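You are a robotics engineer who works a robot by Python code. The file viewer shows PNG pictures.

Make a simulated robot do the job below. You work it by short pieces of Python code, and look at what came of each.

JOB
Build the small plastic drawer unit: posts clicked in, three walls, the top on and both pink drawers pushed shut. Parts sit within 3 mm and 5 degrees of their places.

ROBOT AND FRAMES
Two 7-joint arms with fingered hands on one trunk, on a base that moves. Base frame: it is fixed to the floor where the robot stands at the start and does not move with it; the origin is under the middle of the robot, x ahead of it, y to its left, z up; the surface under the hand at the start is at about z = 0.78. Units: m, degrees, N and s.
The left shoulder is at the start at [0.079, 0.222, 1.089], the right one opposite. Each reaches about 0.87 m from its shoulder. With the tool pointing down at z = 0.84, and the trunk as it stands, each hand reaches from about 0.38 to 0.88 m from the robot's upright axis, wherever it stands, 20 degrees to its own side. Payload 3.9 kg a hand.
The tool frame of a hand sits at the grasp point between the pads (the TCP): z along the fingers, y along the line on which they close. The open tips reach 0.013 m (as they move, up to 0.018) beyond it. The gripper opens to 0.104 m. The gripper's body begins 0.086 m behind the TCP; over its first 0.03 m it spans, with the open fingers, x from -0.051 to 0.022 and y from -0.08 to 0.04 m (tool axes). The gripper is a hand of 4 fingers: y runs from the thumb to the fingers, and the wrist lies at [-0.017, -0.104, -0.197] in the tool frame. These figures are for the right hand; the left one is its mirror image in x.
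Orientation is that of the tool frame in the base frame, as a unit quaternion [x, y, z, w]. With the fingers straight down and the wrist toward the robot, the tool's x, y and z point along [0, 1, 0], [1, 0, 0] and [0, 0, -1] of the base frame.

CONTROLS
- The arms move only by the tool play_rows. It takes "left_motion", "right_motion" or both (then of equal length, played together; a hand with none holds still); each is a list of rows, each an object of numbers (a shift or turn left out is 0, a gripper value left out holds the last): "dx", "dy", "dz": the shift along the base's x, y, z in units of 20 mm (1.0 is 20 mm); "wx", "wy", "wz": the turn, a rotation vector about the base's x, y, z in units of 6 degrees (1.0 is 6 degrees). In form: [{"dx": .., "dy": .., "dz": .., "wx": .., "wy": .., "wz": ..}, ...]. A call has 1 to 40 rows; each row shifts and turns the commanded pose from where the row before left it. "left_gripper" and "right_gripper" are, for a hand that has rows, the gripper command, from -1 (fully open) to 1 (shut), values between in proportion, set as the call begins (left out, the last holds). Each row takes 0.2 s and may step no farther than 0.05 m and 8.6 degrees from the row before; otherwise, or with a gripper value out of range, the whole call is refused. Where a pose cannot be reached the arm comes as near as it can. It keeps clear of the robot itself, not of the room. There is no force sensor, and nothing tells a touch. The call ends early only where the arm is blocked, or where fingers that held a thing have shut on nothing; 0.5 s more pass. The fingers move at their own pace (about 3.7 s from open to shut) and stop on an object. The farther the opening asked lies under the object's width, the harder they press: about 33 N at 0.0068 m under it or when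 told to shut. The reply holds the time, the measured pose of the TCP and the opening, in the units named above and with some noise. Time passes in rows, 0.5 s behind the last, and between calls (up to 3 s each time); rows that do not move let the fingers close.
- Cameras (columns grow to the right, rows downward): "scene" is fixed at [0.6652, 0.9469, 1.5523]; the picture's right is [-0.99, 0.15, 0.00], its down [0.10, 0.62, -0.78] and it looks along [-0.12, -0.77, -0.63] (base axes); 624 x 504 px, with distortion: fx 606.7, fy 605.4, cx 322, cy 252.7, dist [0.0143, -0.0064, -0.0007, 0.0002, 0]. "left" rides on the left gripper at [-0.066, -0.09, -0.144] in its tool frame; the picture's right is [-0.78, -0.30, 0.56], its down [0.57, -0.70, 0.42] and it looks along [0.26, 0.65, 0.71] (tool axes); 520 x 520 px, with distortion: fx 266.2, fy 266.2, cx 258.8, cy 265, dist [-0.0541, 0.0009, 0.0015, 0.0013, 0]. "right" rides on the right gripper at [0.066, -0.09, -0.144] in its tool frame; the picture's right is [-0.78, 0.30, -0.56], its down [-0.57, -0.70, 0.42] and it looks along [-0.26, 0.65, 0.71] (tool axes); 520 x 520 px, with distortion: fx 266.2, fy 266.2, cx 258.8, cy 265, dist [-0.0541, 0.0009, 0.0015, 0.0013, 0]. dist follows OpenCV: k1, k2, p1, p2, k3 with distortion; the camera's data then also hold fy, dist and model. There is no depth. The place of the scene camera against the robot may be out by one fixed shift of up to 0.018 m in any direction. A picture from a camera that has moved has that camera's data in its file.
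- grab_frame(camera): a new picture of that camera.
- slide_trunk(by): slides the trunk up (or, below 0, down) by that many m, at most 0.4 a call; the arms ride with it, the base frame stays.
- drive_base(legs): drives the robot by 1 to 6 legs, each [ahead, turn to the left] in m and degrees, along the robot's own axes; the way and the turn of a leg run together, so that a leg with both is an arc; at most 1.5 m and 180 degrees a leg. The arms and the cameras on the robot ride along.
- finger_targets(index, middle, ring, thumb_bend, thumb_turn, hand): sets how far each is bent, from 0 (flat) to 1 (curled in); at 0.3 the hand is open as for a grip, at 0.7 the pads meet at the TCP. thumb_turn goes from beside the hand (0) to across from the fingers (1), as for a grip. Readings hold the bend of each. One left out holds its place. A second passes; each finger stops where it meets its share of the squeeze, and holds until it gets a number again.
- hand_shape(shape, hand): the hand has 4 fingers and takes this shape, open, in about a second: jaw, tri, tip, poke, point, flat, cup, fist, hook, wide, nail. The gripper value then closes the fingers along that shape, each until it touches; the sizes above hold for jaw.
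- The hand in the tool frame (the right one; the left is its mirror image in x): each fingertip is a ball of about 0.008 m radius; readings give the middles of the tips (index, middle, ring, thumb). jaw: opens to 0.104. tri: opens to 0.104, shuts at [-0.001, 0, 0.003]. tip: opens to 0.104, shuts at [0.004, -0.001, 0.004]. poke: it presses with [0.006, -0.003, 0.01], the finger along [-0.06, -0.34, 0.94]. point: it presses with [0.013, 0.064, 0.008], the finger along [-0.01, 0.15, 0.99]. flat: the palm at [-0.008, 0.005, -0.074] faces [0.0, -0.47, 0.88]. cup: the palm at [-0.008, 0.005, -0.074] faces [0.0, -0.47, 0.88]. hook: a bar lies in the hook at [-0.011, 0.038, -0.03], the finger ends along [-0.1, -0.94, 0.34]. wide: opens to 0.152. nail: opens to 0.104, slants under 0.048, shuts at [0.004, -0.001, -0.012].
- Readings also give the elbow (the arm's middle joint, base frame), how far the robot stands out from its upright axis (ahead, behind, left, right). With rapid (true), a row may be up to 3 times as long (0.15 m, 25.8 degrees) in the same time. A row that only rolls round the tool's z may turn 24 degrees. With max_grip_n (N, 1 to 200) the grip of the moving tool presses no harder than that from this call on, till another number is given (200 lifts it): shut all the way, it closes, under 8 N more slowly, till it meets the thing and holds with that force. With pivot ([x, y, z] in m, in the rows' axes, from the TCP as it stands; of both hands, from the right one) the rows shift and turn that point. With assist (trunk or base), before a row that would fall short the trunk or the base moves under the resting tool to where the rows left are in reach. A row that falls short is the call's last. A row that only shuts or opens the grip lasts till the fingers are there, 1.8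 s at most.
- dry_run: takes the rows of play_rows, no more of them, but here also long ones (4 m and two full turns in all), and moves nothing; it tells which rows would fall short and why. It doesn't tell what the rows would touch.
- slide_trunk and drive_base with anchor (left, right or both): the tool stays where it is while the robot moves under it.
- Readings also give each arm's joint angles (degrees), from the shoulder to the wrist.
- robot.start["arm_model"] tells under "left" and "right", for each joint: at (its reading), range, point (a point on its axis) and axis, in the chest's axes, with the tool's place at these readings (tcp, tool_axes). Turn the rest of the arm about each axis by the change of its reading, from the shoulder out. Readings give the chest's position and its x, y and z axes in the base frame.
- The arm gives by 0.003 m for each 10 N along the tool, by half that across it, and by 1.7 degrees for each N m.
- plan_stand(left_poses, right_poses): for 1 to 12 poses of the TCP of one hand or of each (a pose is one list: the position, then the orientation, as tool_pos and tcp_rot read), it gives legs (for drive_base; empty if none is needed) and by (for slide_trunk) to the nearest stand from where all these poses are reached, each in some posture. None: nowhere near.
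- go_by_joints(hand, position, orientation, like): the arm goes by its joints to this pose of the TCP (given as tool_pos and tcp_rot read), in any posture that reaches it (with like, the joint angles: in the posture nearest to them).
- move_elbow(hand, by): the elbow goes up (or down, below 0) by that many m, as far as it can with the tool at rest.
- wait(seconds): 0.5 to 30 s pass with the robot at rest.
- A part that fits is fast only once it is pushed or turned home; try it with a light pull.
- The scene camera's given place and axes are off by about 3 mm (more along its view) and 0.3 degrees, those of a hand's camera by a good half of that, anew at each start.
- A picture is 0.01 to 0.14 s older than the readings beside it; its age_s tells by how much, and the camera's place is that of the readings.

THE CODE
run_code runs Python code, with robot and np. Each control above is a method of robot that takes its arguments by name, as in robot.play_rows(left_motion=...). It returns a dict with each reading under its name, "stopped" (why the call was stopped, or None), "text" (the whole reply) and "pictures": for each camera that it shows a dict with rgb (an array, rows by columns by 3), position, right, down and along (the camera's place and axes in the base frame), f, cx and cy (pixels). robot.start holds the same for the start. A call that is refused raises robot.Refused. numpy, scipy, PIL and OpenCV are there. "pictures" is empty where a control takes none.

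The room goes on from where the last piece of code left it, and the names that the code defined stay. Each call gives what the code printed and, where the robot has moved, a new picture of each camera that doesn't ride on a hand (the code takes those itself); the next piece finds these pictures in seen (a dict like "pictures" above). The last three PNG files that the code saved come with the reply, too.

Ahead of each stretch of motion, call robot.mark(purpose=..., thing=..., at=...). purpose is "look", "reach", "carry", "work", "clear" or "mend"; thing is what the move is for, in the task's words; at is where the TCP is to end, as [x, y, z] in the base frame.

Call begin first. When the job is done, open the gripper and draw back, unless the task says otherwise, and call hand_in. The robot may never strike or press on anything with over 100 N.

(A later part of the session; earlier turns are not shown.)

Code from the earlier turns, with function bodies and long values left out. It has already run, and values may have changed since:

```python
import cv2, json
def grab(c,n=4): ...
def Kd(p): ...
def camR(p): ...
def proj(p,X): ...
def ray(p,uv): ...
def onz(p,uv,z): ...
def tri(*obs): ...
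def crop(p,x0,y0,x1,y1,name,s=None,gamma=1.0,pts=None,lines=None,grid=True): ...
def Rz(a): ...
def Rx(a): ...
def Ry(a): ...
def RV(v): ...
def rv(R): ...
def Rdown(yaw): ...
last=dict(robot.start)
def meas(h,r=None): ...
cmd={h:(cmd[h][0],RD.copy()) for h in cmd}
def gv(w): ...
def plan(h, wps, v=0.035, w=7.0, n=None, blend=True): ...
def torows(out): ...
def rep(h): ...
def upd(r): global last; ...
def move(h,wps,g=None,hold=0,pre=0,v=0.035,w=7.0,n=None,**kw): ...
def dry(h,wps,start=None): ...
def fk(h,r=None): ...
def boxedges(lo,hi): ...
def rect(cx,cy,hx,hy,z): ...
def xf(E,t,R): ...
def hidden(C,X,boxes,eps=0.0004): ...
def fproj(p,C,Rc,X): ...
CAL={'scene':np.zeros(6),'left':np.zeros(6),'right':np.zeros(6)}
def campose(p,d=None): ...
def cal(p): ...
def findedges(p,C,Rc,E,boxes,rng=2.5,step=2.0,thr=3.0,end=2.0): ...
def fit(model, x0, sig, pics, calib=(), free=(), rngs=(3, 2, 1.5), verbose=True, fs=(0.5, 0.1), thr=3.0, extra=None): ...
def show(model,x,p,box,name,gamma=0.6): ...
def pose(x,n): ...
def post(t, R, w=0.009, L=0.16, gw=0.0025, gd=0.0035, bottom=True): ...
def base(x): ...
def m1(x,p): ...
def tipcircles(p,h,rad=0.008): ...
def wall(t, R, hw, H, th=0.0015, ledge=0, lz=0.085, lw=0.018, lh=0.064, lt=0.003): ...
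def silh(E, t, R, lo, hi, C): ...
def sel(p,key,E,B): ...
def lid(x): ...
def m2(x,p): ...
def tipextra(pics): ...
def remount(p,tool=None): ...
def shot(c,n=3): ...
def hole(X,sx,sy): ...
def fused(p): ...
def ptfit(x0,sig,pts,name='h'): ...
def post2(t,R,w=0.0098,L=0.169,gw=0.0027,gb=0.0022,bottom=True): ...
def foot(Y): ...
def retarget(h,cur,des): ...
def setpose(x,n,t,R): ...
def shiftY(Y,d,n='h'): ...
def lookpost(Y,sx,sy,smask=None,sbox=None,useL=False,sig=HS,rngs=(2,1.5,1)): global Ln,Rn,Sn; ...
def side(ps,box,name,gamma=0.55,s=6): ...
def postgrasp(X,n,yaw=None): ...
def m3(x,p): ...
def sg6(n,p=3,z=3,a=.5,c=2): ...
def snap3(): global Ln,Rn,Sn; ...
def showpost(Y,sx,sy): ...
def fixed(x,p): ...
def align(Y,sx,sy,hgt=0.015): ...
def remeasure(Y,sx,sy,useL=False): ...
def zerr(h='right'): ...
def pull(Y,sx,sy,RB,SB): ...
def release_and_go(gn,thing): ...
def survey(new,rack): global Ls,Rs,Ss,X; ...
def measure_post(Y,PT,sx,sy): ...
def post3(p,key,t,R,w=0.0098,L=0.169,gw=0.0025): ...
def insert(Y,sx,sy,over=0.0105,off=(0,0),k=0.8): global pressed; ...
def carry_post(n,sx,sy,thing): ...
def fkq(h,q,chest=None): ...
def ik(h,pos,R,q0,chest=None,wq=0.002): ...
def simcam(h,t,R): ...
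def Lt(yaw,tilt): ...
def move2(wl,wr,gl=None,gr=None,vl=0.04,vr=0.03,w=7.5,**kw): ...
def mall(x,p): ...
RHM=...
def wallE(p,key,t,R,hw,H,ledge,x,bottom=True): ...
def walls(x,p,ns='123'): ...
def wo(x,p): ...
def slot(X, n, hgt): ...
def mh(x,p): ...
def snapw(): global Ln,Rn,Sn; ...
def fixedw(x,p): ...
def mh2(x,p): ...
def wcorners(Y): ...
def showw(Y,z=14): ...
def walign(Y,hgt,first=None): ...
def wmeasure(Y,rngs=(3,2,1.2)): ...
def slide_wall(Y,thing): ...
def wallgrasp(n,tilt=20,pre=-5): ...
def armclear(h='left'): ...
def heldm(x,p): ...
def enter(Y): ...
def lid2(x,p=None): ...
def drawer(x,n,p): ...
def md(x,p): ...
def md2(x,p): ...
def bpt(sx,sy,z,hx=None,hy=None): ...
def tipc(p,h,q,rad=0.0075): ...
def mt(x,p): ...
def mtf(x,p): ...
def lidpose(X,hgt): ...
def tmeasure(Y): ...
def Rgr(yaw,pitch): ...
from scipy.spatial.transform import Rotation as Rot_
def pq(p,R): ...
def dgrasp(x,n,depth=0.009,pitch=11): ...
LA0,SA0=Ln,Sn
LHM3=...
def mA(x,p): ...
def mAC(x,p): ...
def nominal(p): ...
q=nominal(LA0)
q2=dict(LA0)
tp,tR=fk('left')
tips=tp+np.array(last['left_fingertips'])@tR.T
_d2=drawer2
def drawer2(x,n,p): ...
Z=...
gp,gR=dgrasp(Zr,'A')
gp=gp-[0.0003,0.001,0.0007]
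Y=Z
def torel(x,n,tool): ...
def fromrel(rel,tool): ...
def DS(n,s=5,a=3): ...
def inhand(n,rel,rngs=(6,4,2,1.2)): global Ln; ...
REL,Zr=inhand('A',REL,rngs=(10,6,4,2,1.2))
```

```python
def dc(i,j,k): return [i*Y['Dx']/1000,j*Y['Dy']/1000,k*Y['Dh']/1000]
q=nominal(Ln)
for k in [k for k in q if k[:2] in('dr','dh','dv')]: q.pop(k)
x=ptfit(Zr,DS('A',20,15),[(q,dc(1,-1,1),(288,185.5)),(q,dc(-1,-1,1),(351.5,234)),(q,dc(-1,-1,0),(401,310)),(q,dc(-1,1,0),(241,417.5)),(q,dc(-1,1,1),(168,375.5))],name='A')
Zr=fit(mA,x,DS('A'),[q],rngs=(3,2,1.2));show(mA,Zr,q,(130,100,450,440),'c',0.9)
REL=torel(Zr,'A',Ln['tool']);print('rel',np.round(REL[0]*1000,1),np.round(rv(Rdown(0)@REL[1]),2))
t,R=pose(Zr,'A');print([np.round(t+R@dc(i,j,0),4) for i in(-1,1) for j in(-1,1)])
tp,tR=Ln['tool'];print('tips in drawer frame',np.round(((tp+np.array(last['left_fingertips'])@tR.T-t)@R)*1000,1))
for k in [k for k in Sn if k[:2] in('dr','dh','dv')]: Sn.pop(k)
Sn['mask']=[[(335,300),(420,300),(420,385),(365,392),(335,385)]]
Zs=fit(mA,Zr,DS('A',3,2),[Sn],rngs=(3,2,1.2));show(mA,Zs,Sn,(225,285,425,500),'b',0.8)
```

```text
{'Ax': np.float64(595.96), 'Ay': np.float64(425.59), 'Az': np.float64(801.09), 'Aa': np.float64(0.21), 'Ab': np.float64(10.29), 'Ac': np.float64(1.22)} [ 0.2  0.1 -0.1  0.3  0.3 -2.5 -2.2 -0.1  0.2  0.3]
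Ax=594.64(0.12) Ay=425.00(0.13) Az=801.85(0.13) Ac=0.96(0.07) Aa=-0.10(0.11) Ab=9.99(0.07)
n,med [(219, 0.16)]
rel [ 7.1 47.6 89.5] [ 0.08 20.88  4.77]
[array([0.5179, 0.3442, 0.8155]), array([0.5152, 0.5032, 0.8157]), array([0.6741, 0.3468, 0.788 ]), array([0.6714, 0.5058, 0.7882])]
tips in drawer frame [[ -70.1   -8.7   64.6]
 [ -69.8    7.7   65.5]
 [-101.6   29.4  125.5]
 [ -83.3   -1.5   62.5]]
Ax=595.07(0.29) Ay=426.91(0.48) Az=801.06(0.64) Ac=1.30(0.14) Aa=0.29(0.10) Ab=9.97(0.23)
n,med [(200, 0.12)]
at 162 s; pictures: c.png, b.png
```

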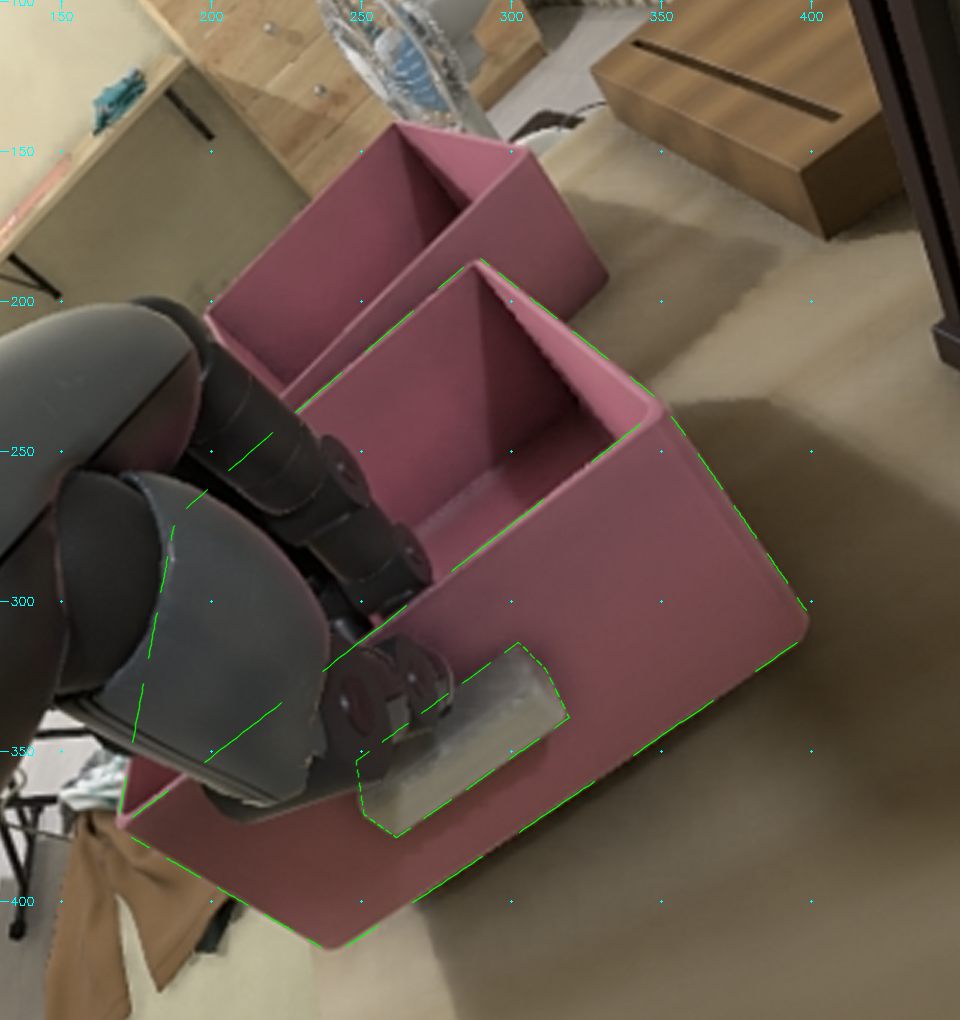

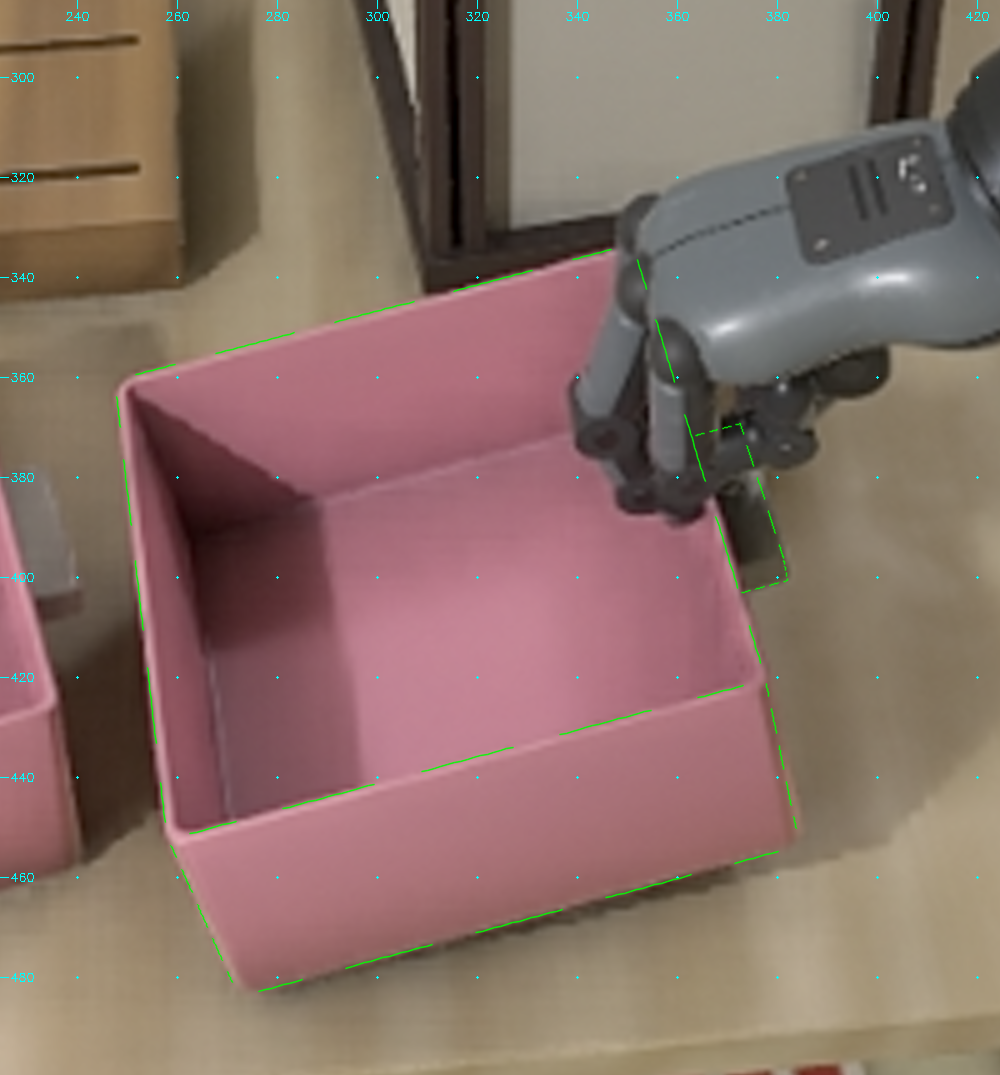

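```python
def tool_for(des,rel):
    R=des[1]@rel[1].T;return des[0]-R@rel[0],R
tg=tool_for((np.array([0.590,0.405,0.815]),Rz(2.0)),REL);print(tg[0],rv(tg[1]@Rdown(0).T));print(dry('left',[tg])[:100])
move('left',[tg],v=0.012,w=4)
print(last['left_fingertips'],last['left_joint angles'])
REL,Zr=inhand('A',REL,rngs=(6,4,2,1.2))
```

```text
[0.5134 0.4006 0.8816] [  0.2805 -20.8745  -2.7946]
every row is in reach
left fingertips at the last pose, as now bent (base frame): [[0.52, 0.394, 0.8
left t 162.9 pos [0.5134 0.4006 0.8823] err mm [-0.   0.   0.7] rot err [-0.25  0.02 -0.19] open 0.0008 bend [0.71, 0.71, 1.0, 0.67, 1.0] stopped None
[[-0.0064, 0.006, 0.0043], [0.01, 0.0053, 0.0033], [0.0306, -0.0039, -0.0641], [-0.0003, -0.0076, 0.0014]] [66.5, 120.7, -102.4, 123.5, -27.1, -9.9, 125.7]
Ax=587.45(0.13) Ay=401.81(0.13) Az=812.86(0.12) Ac=1.42(0.07) Aa=-0.55(0.10) Ab=1.58(0.06)
n,med [(218, 0.14)]
rel [ 6.2 44.9 90.4] [-0.29 22.45  4.51]
at 163 s; pictures: scene, c.png
```

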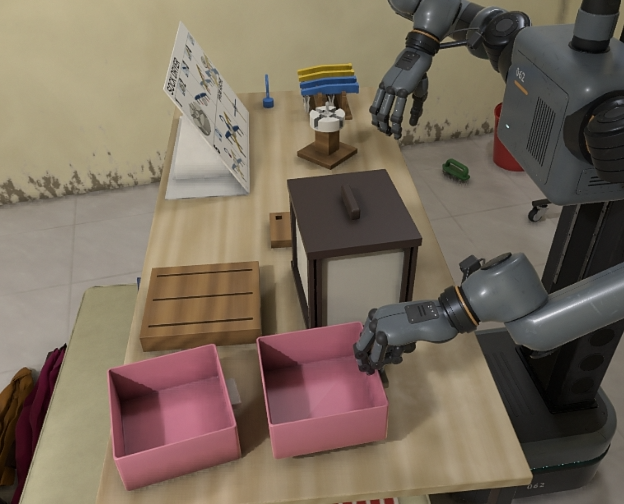

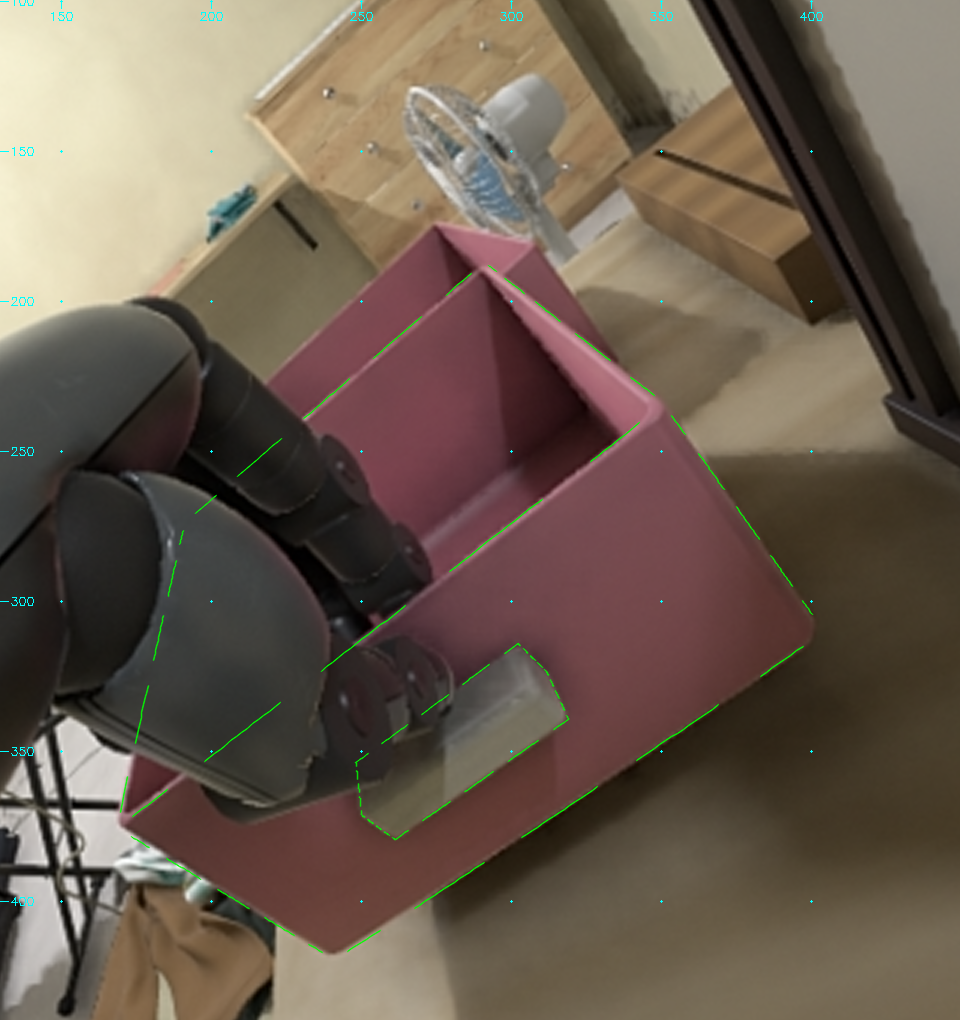

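```python
def dslot(x,back,z,dy=0.0,pitch=0.0):
    # drawer pose with its back face at local x=back (m), its back-bottom edge z above base top
    t,R=pose(x,'B');Q=R@Ry(pitch);return t+R@np.array([back,dy,z])-Q@np.array([x['Dx']/1000,0,0]),Q
s=tool_for(dslot(Y,-0.10,0.004),REL);e=tool_for(dslot(Y,0.06,0.002),REL);print(s[0],e[0])
D_=np.array([0.29,0,0])
t=dry('left',[(s[0]+D_,s[1]),(e[0]+D_,e[1])]);print(t)
if t.startswith('every'):
    before=dict(last)
    r=robot.drive_base(legs=[[-0.29,0]]);upd(r);print(r['text'][:1500])
    print(fk('left')[0],fk('right')[0])
```

```text
[0.2436 0.1407 0.8694] [0.4035 0.1464 0.8674]
every row is in reach
left fingertips at the last pose, as now bent (base frame): [[0.7, 0.14, 0.867], [0.7, 0.158, 0.868], [0.667, 0.177, 0.926], [0.688, 0.147, 0.865]]
time: 164.7
left_tool_pos: [0.2238, 0.4006, 0.8835]
left_tcp_rot: [0.713, 0.676, 0.131, 0.129]
left_opening: 0.0007
left_shape: tri
left_bend: [0.71, 0.71, 1.0, 0.68, 1.0]
left_fingertips: [[-0.0064, 0.006, 0.0043], [0.0114, 0.0036, 0.0034], [0.0306, -0.0039, -0.0641], [-0.0012, -0.0083, 0.0009]]
left_joint angles: [66.7, 120.7, -102.5, 123.3, -27.3, -9.8, 125.9]
left_elbow: [-0.2356, 0.4928, 1.194]
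right_tool_pos: [0.0593, -0.0707, 1.0072]
right_tcp_rot: [0.44, 0.898, 0.002, 0.001]
right_opening: 0.0458
right_shape: jaw
right_bend: [0.52, 0.52, 0.53, 0.53, 1.0]
right_fingertips: [[0.0097, 0.0309, 0.004], [-0.0117, 0.0311, 0.0037], [-0.0323, 0.0307, 0.0004], [0.0001, -0.0315, 0.0032]]
right_joint angles: [58.5, 80.3, -27.2, 139.3, -89.7, 76.0, -142.3]
right_elbow: [-0.0656, -0.4757, 1.1229]
trunk travel left (down, up): [-0.54, 0.4]
robot x, y, heading: [-0.2828, 0.0011, -0.2]
stands out: [0.547, 0.235, 0.558, 0.543]
chest position: [-0.2894, 0.0014, 1.0869]
chest axes: [[1.0, -0.0003, 0.0025], [0.0003, 1.0, -0.0002], [-0.0025, 0.0002, 1.0]]
[0.2244 0.4015 0.8843] [ 0.0598 -0.069   1.0065]
at 165 s; pictures: scene
```

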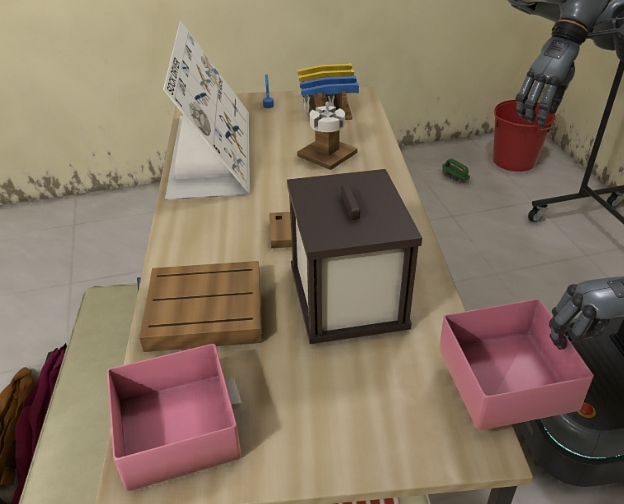

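```python
sh=np.array([-0.2897,0,0.0])
for h in('left','right'): cmd[h]=(cmd[h][0]+sh,cmd[h][1])
print(cmd['left'][0],last['left_tool_pos'],rv(Rot_.from_quat(last['left_tcp_rot']).as_matrix()@cmd['left'][1].T))
REL,Zr=inhand('A',REL,rngs=(6,4,2,1.2))
def handmask(p,h='left',pad=0.012):
    t,R=fk(h);s=1 if h=='right' else -1
    grp=[[(x,y,z) for x in(0.02,-0.022) for y,z in((-0.02,0.012),(0.02,0.012),(0.045,-0.02),(0.045,-0.06),(-0.045,-0.01),(-0.06,-0.06))],
         [(x,y,z) for x in(0.028,-0.053) for y,z in((0.045,-0.03),(0.0,-0.03),(0.04,-0.11),(-0.07,-0.09),(-0.06,-0.24),(-0.15,-0.18))]]
    return [cv2.convexHull(proj(cal(p),t+(np.array(g)*[s,1,1])@R.T).astype(np.float32))[:,0] for g in grp]
Sn['mask']=handmask(Sn)
Zs=fit(mA,Zr,DS('A',3,2),[Sn],rngs=(5,3,2,1.2));show(mA,Zs,Sn,(420,270,624,450),'b',0.8)
crop(Rn,0,0,520,520,'a',gamma=0.8)
```

```text
[0.2237 0.4006 0.8816] [0.2238, 0.4006, 0.8835] [-0.0825 -0.3222 -0.2403]
Ax=299.90(0.13) Ay=405.45(0.14) Az=815.66(0.13) Ac=2.49(0.08) Aa=-1.02(0.11) Ab=1.12(0.07)
n,med [(221, 0.25)]
rel [ 7.1 45.4 91.2] [-0.59 22.26  5.63]
Ax=299.93(0.36) Ay=403.92(0.55) Az=811.71(0.68) Ac=2.35(0.13) Aa=0.32(0.13) Ab=1.25(0.13)
n,med [(227, 0.21)]
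at 165 s; pictures: c.png, b.png, a.png
```

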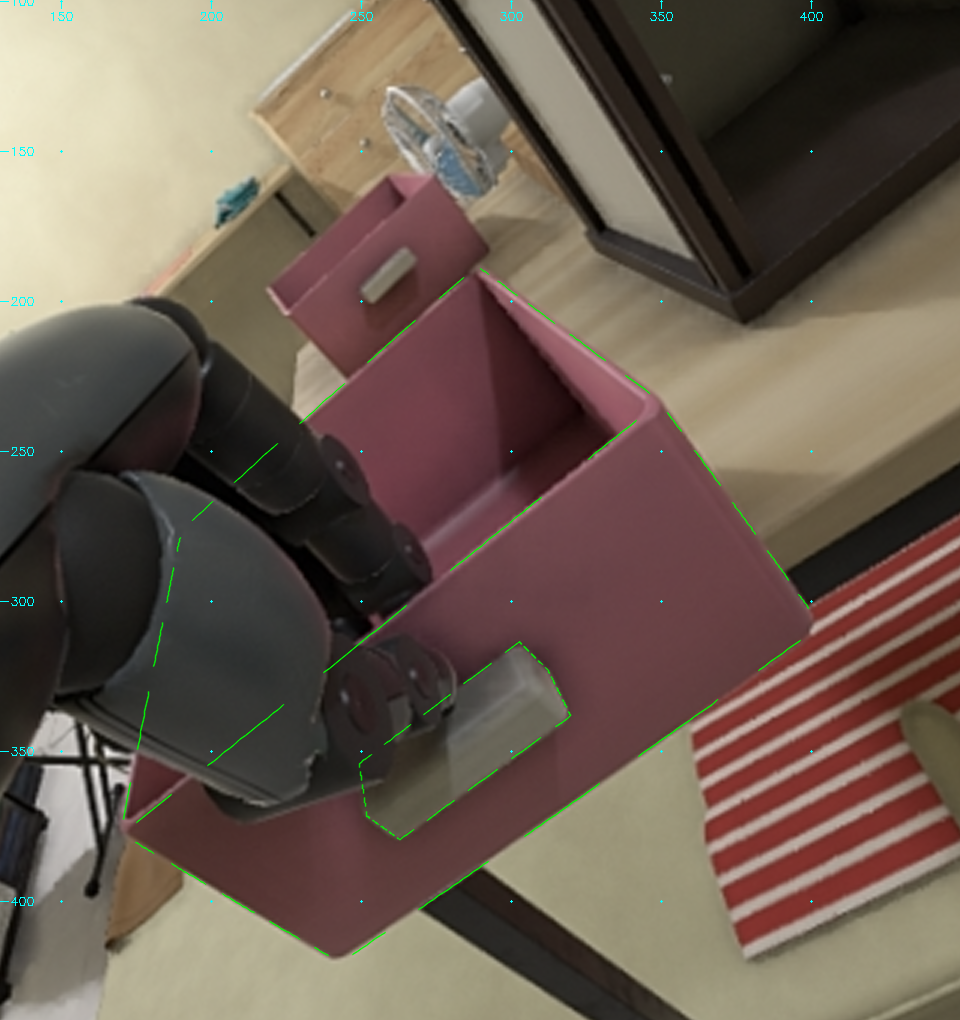

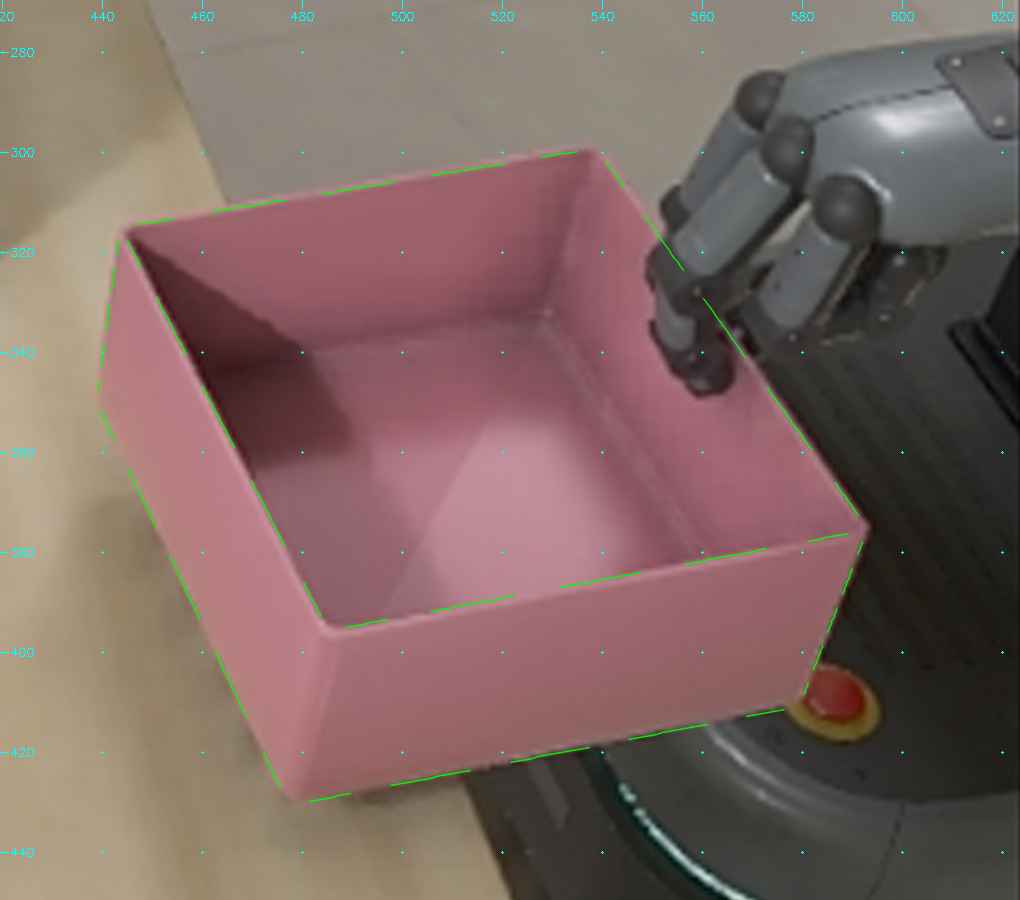

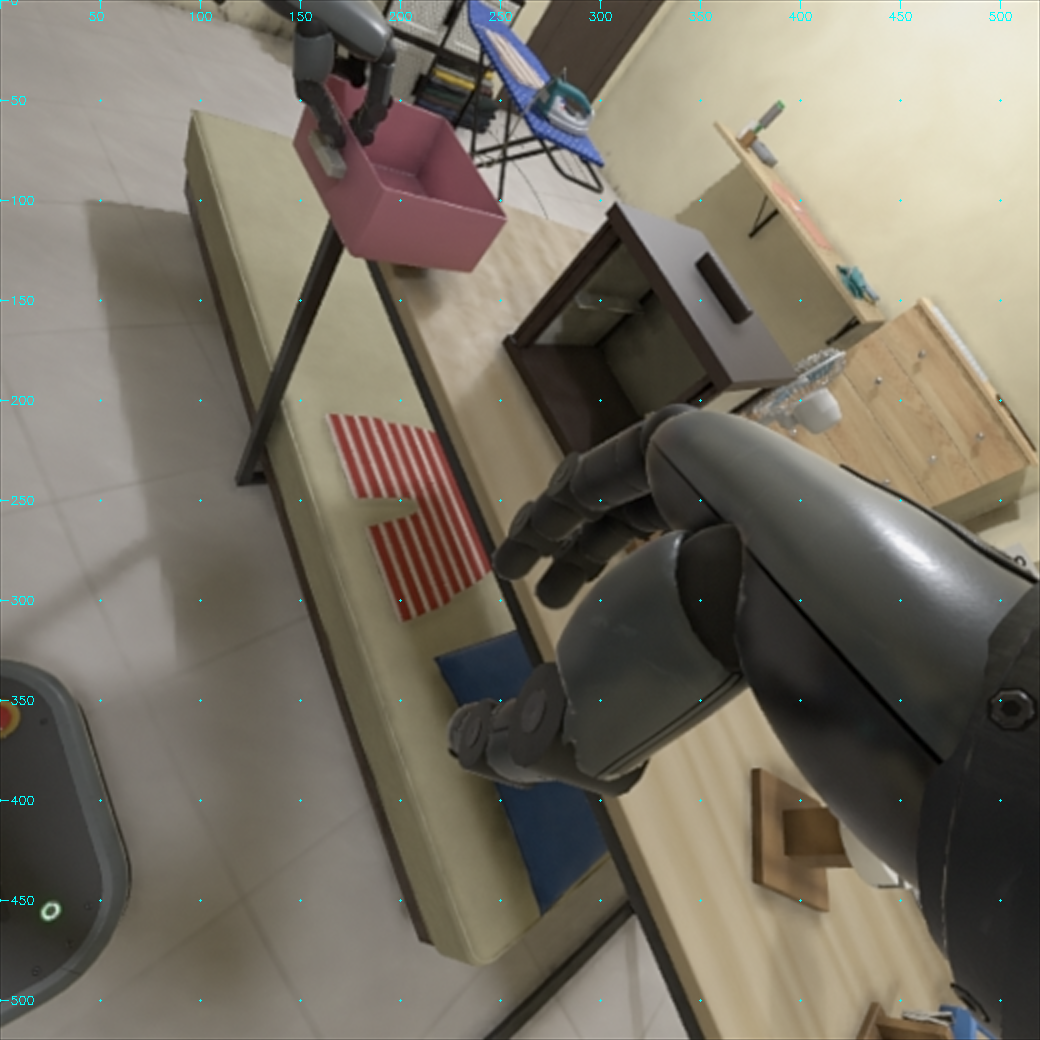

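```python
def tipsin(x,n):
    t,R=pose(x,n);tp,tR=Ln['tool'];print('tips in drawer',np.round(((tp+np.array(last['left_fingertips'])@tR.T-t)@R)*1000,1)[[0,1,3]].tolist())
tipsin(Zr,'A')
des=dslot(Y,-0.102,0.004);s=tool_for(des,REL)
wps=[([0.228,0.24,0.875],s[1]),(s[0],s[1])]
t=dry('left',wps);print(t[:60])
if t.startswith('every'):
    move('left',wps,v=0.03)
    print(last['left_joint angles'])
    REL,Zr=inhand('A',REL,rngs=(6,4,2,1.2));tipsin(Zr,'A')
    def mall(x,p):
        E,B=mt(x,p)
        for n in p.get('drawers',ACT):
            e,b=drawer2(x,n,p);E=E+e;B=B+b
        return E,B
    ACT='A'
    show(mall,Zr,nominal(Ln),(60,0,440,440),'c',0.7);show(mall,Zr,Sn,(280,160,580,370),'b',0.7);show(mall,Zr,Rn,(170,60,410,260),'a',0.7)
```

```text
tips in drawer [[-70.4, -8.8, 65.2], [-71.3, 9.2, 65.6], [-84.4, -2.2, 63.1]]
every row is in reach
left fingertips at the last pose, as n
left t 167.4 pos [0.2432 0.1417 0.8704] err mm [2.2 1.1 0.2] rot err [-0.1   0.14  0.09] open 0.0002 bend [0.71, 0.71, 1.0, 0.68, 1.0] stopped None
[65.6, 80.3, -91.7, 139.2, 3.4, -65.3, 101.8]
Ax=318.18(0.13) Ay=144.31(0.15) Az=805.21(0.12) Ac=1.53(0.09) Aa=-0.02(0.11) Ab=0.08(0.07)
n,med [(222, 0.21)]
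rel [ 6.7 45.1 90.7] [-0.64 22.24  5.21]
tips in drawer [[-69.8, -9.0, 64.9], [-70.8, 9.0, 65.3], [-83.9, -2.5, 62.7]]
at 167 s; pictures: scene, c.png, b.png, a.png
```

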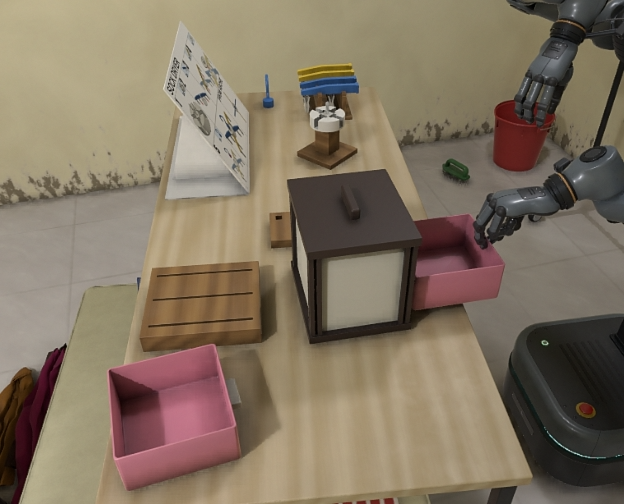

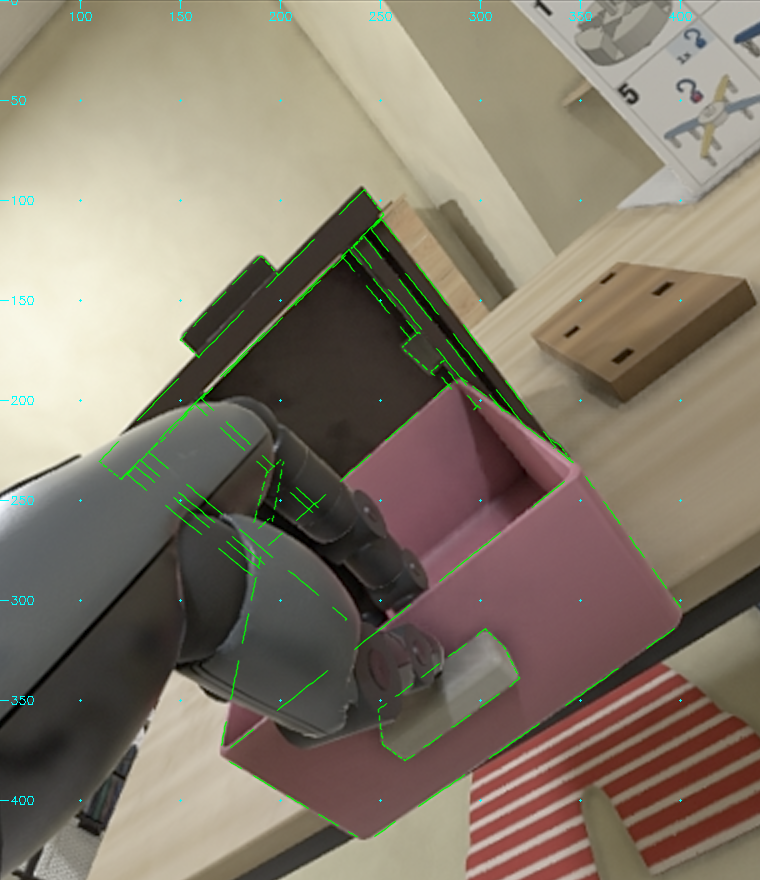

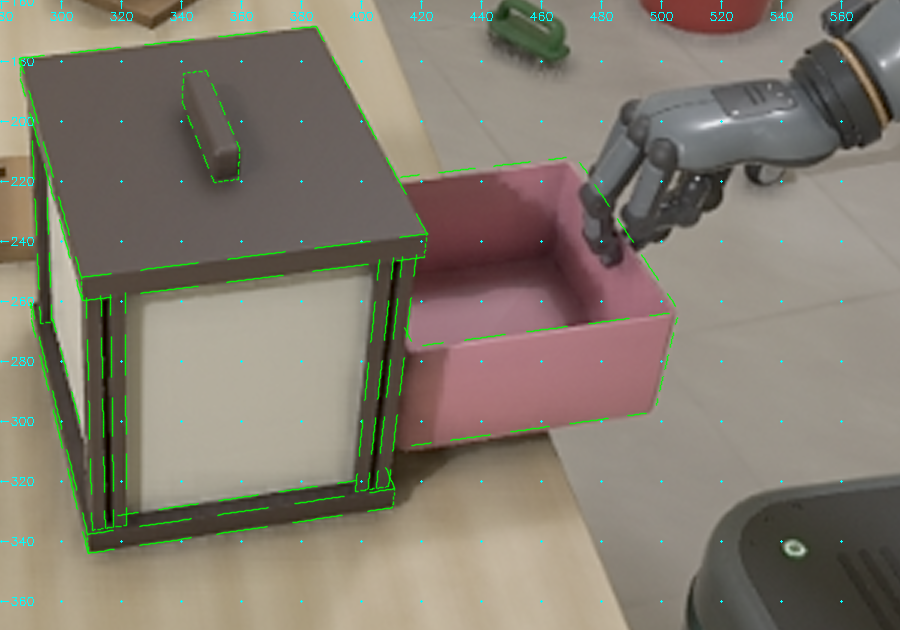

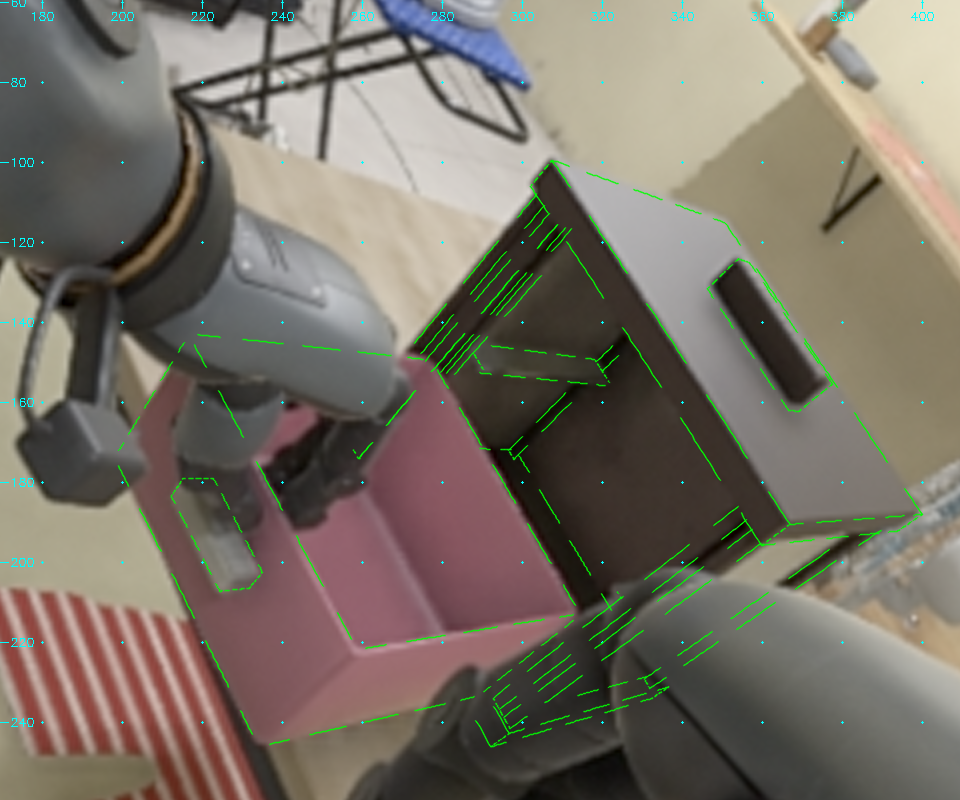

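```python
def cammask(p):
    t,R=fk('left');c=np.array([-0.066,-0.09,-0.144]);P=[c+np.array([i,j,k])*0.022-0.012*np.array([0.26,0.65,0.71]) for i in(-1,1) for j in(-1,1) for k in(-1,1)]
    return [cv2.convexHull(proj(cal(p),t+np.array(P)@R.T).astype(np.float32))[:,0]]
def clr(p):
    for k in [k for k in p if k[:2] in('dr','dh','dv') and len(k)==3]: p.pop(k)
def drep(x,n):
    t,R=pose(x,n);tb,Rb=pose(x,'B');f=lambda l:np.round(Rb.T@(t+R@l-tb)*1000,1)
    print(n,'centre',f([0,0,0]),'rot',np.round(rv(Rb.T@R),2));print('  backR',f(dc(1,-1,0)),'backL',f(dc(1,1,0)),'frontR',f(dc(-1,-1,0)),'frontL',f(dc(-1,1,0)))
def dfit(x,n,rngs=(3,2,1.2),lm=None,boxL=(100,60,430,430)):
    Ln['mask']=lm or LHM3;Sn['mask']=handmask(Sn);Rn['mask']=list(RHM)+handmask(Rn)+cammask(Rn)
    for p in(Ln,Sn,Rn):clr(p)
    x=fit(mall,x,DS(n),[Ln,Sn,Rn],free=[Ln,Rn],fs=(3,0.3),rngs=rngs);drep(x,n)
    show(mall,x,Rn,(170,60,410,260),'a',0.7);show(mall,x,Sn,(280,160,540,360),'b',0.7);show(mall,x,Ln,boxL,'c',0.6)
    return x
Ln['d']=-CAL['left']
Y=dfit(Zr,'A')
crop(Ln,215,85,375,255,'a',gamma=0.45)
show(mall,Y,Ln,(215,85,375,255),'c',0.45)
```

```text
Ax=320.04(0.24) Ay=145.12(0.20) Az=803.90(0.14) Ac=1.73(0.09) Aa=0.32(0.10) Ab=-0.00(0.08)
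n,med [(565, 0.23), (846, 0.21), (490, 0.22)]
  d [-1.3  -2.68  0.63  0.13 -0.18 -0.24]
  d [1.78 1.14 3.05 0.06 0.04 0.01]
A centre [-179.1   -0.1    4.8] rot [ 0.32 -0.01 -0.31]
  backR [-100.2  -80.1    4.4] backL [-99.4  78.9   5.3] frontR [-258.8  -79.2    4.3] frontL [-258.    79.8    5.2]
at 167 s; pictures: b.png, a.png, c.png
```

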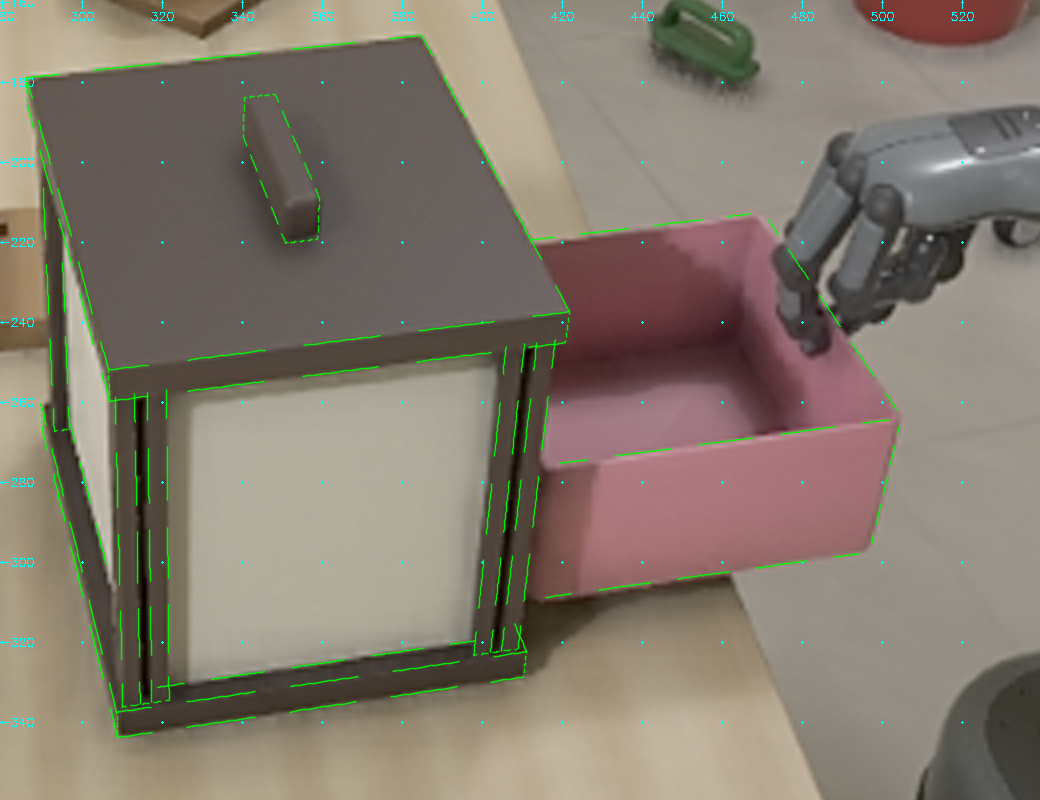

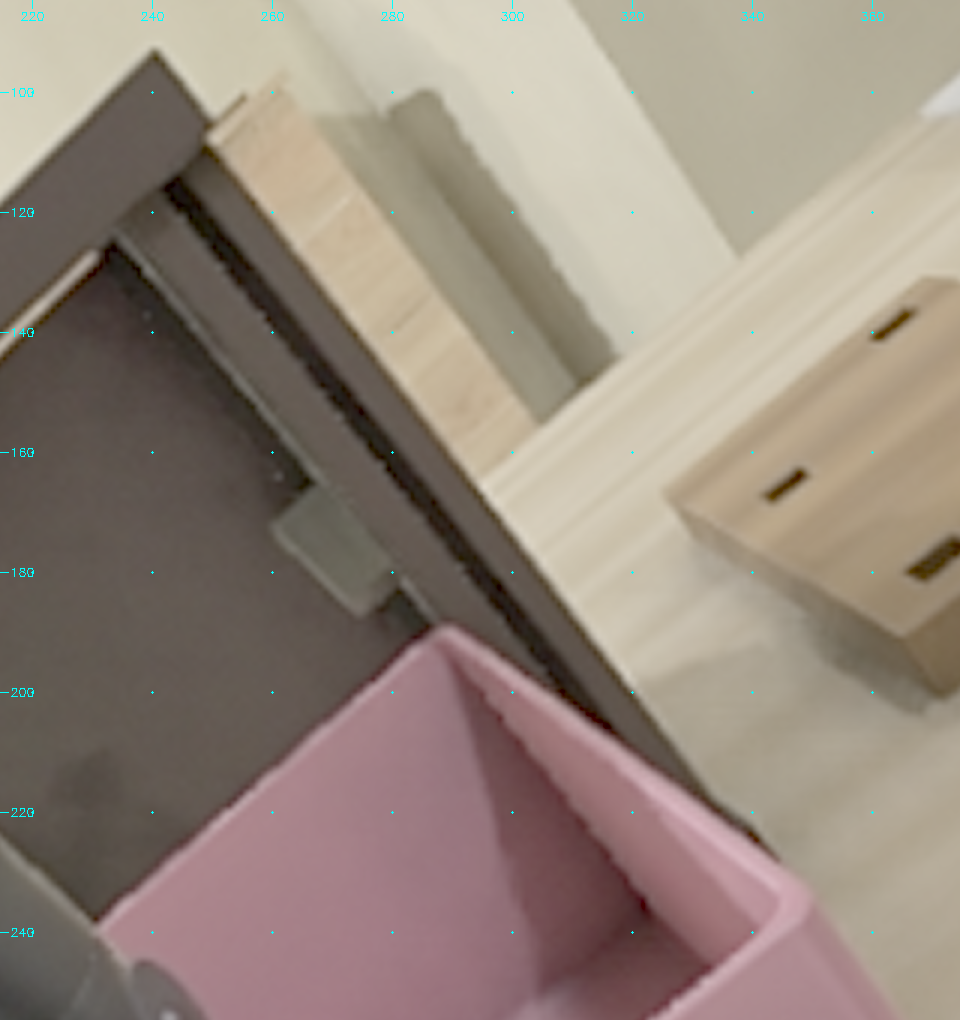

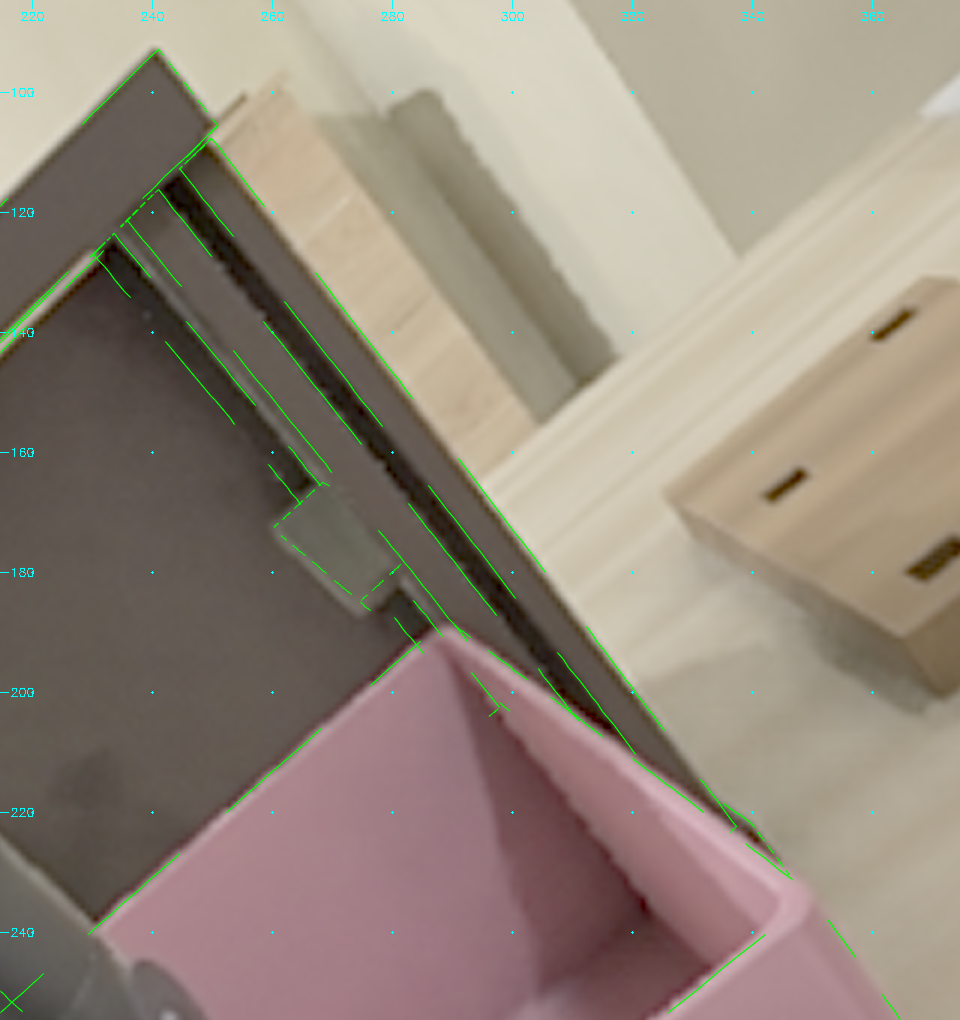

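```python
def unitcheck(x):
    Sn['mask']=handmask(Sn)
    def m(xx,p):
        z=dict(xx);tb0,Rb0=pose(x,'B');tb,Rb=pose(xx,'B');t,R=pose(x,'T');setpose(z,'T',tb+Rb@Rb0.T@(t-tb0),Rb@Rb0.T@R);m.z=z;return mt(z,p)
    xx=fit(m,x,dict(Bx=5,By=5,Bc=3),[Sn],rngs=(4,2,1.2),verbose=False);m(xx,Sn)
    d=[xx[k]-x[k] for k in('Bx','By','Bc')];print('unit moved',np.round(d,2));return m.z,d
def dmeasure(x,n,des=None,**kw):
    dl,dr=Ln['d'].copy(),Rn['d'].copy();snapw();Ln['d'],Rn['d']=dl,dr
    x=dict(x)
    if des is not None:setpose(x,n,*des)
    z,d=unitcheck(x)
    if max(abs(d[0]),abs(d[1]))>0.6 or abs(d[2])>0.25: x=z
    return dfit(x,n,**kw)
cur=pose(Y,'A');d1=dslot(Y,-0.095,0.003);des=dslot(Y,-0.078,0.003)
robot.mark(purpose='carry',thing='pink drawer',at=[0.40,0.148,0.866])
move('left',[retarget('left',cur,d1),retarget('left',cur,des)],v=0.008)
Y=dmeasure(Y,'A',des)
```

```text
left t 168.5 pos [0.2628 0.1413 0.8693] err mm [ 0.  -0.2  0.9] rot err [-0.31  0.08 -0.49] open 0.0002 bend [0.71, 0.71, 1.0, 0.67, 1.0] stopped None
unit moved [2.03 1.27 2.25]
Ax=331.47(0.33) Ay=141.00(0.30) Az=792.98(0.22) Ac=2.59(0.16) Aa=-0.61(0.11) Ab=5.39(0.14)
n,med [(530, 0.23), (520, 0.43), (387, 0.21)]
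  d [ 5.42 -5.28 -1.79  0.48  0.55  0.19]
  d [ 8.07 10.04  1.43 -0.54  0.53  1.08]
A centre [-170.     0.8   -6.1] rot [-0.28  5.42 -1.7 ]
  backR [-93.4 -81.  -13.1] backL [-88.7  77.9 -14.1] frontR [-251.2  -76.3    1.9] frontL [-246.6   82.6    0.9]
at 168 s; pictures: scene, a.png, b.png, c.png
```

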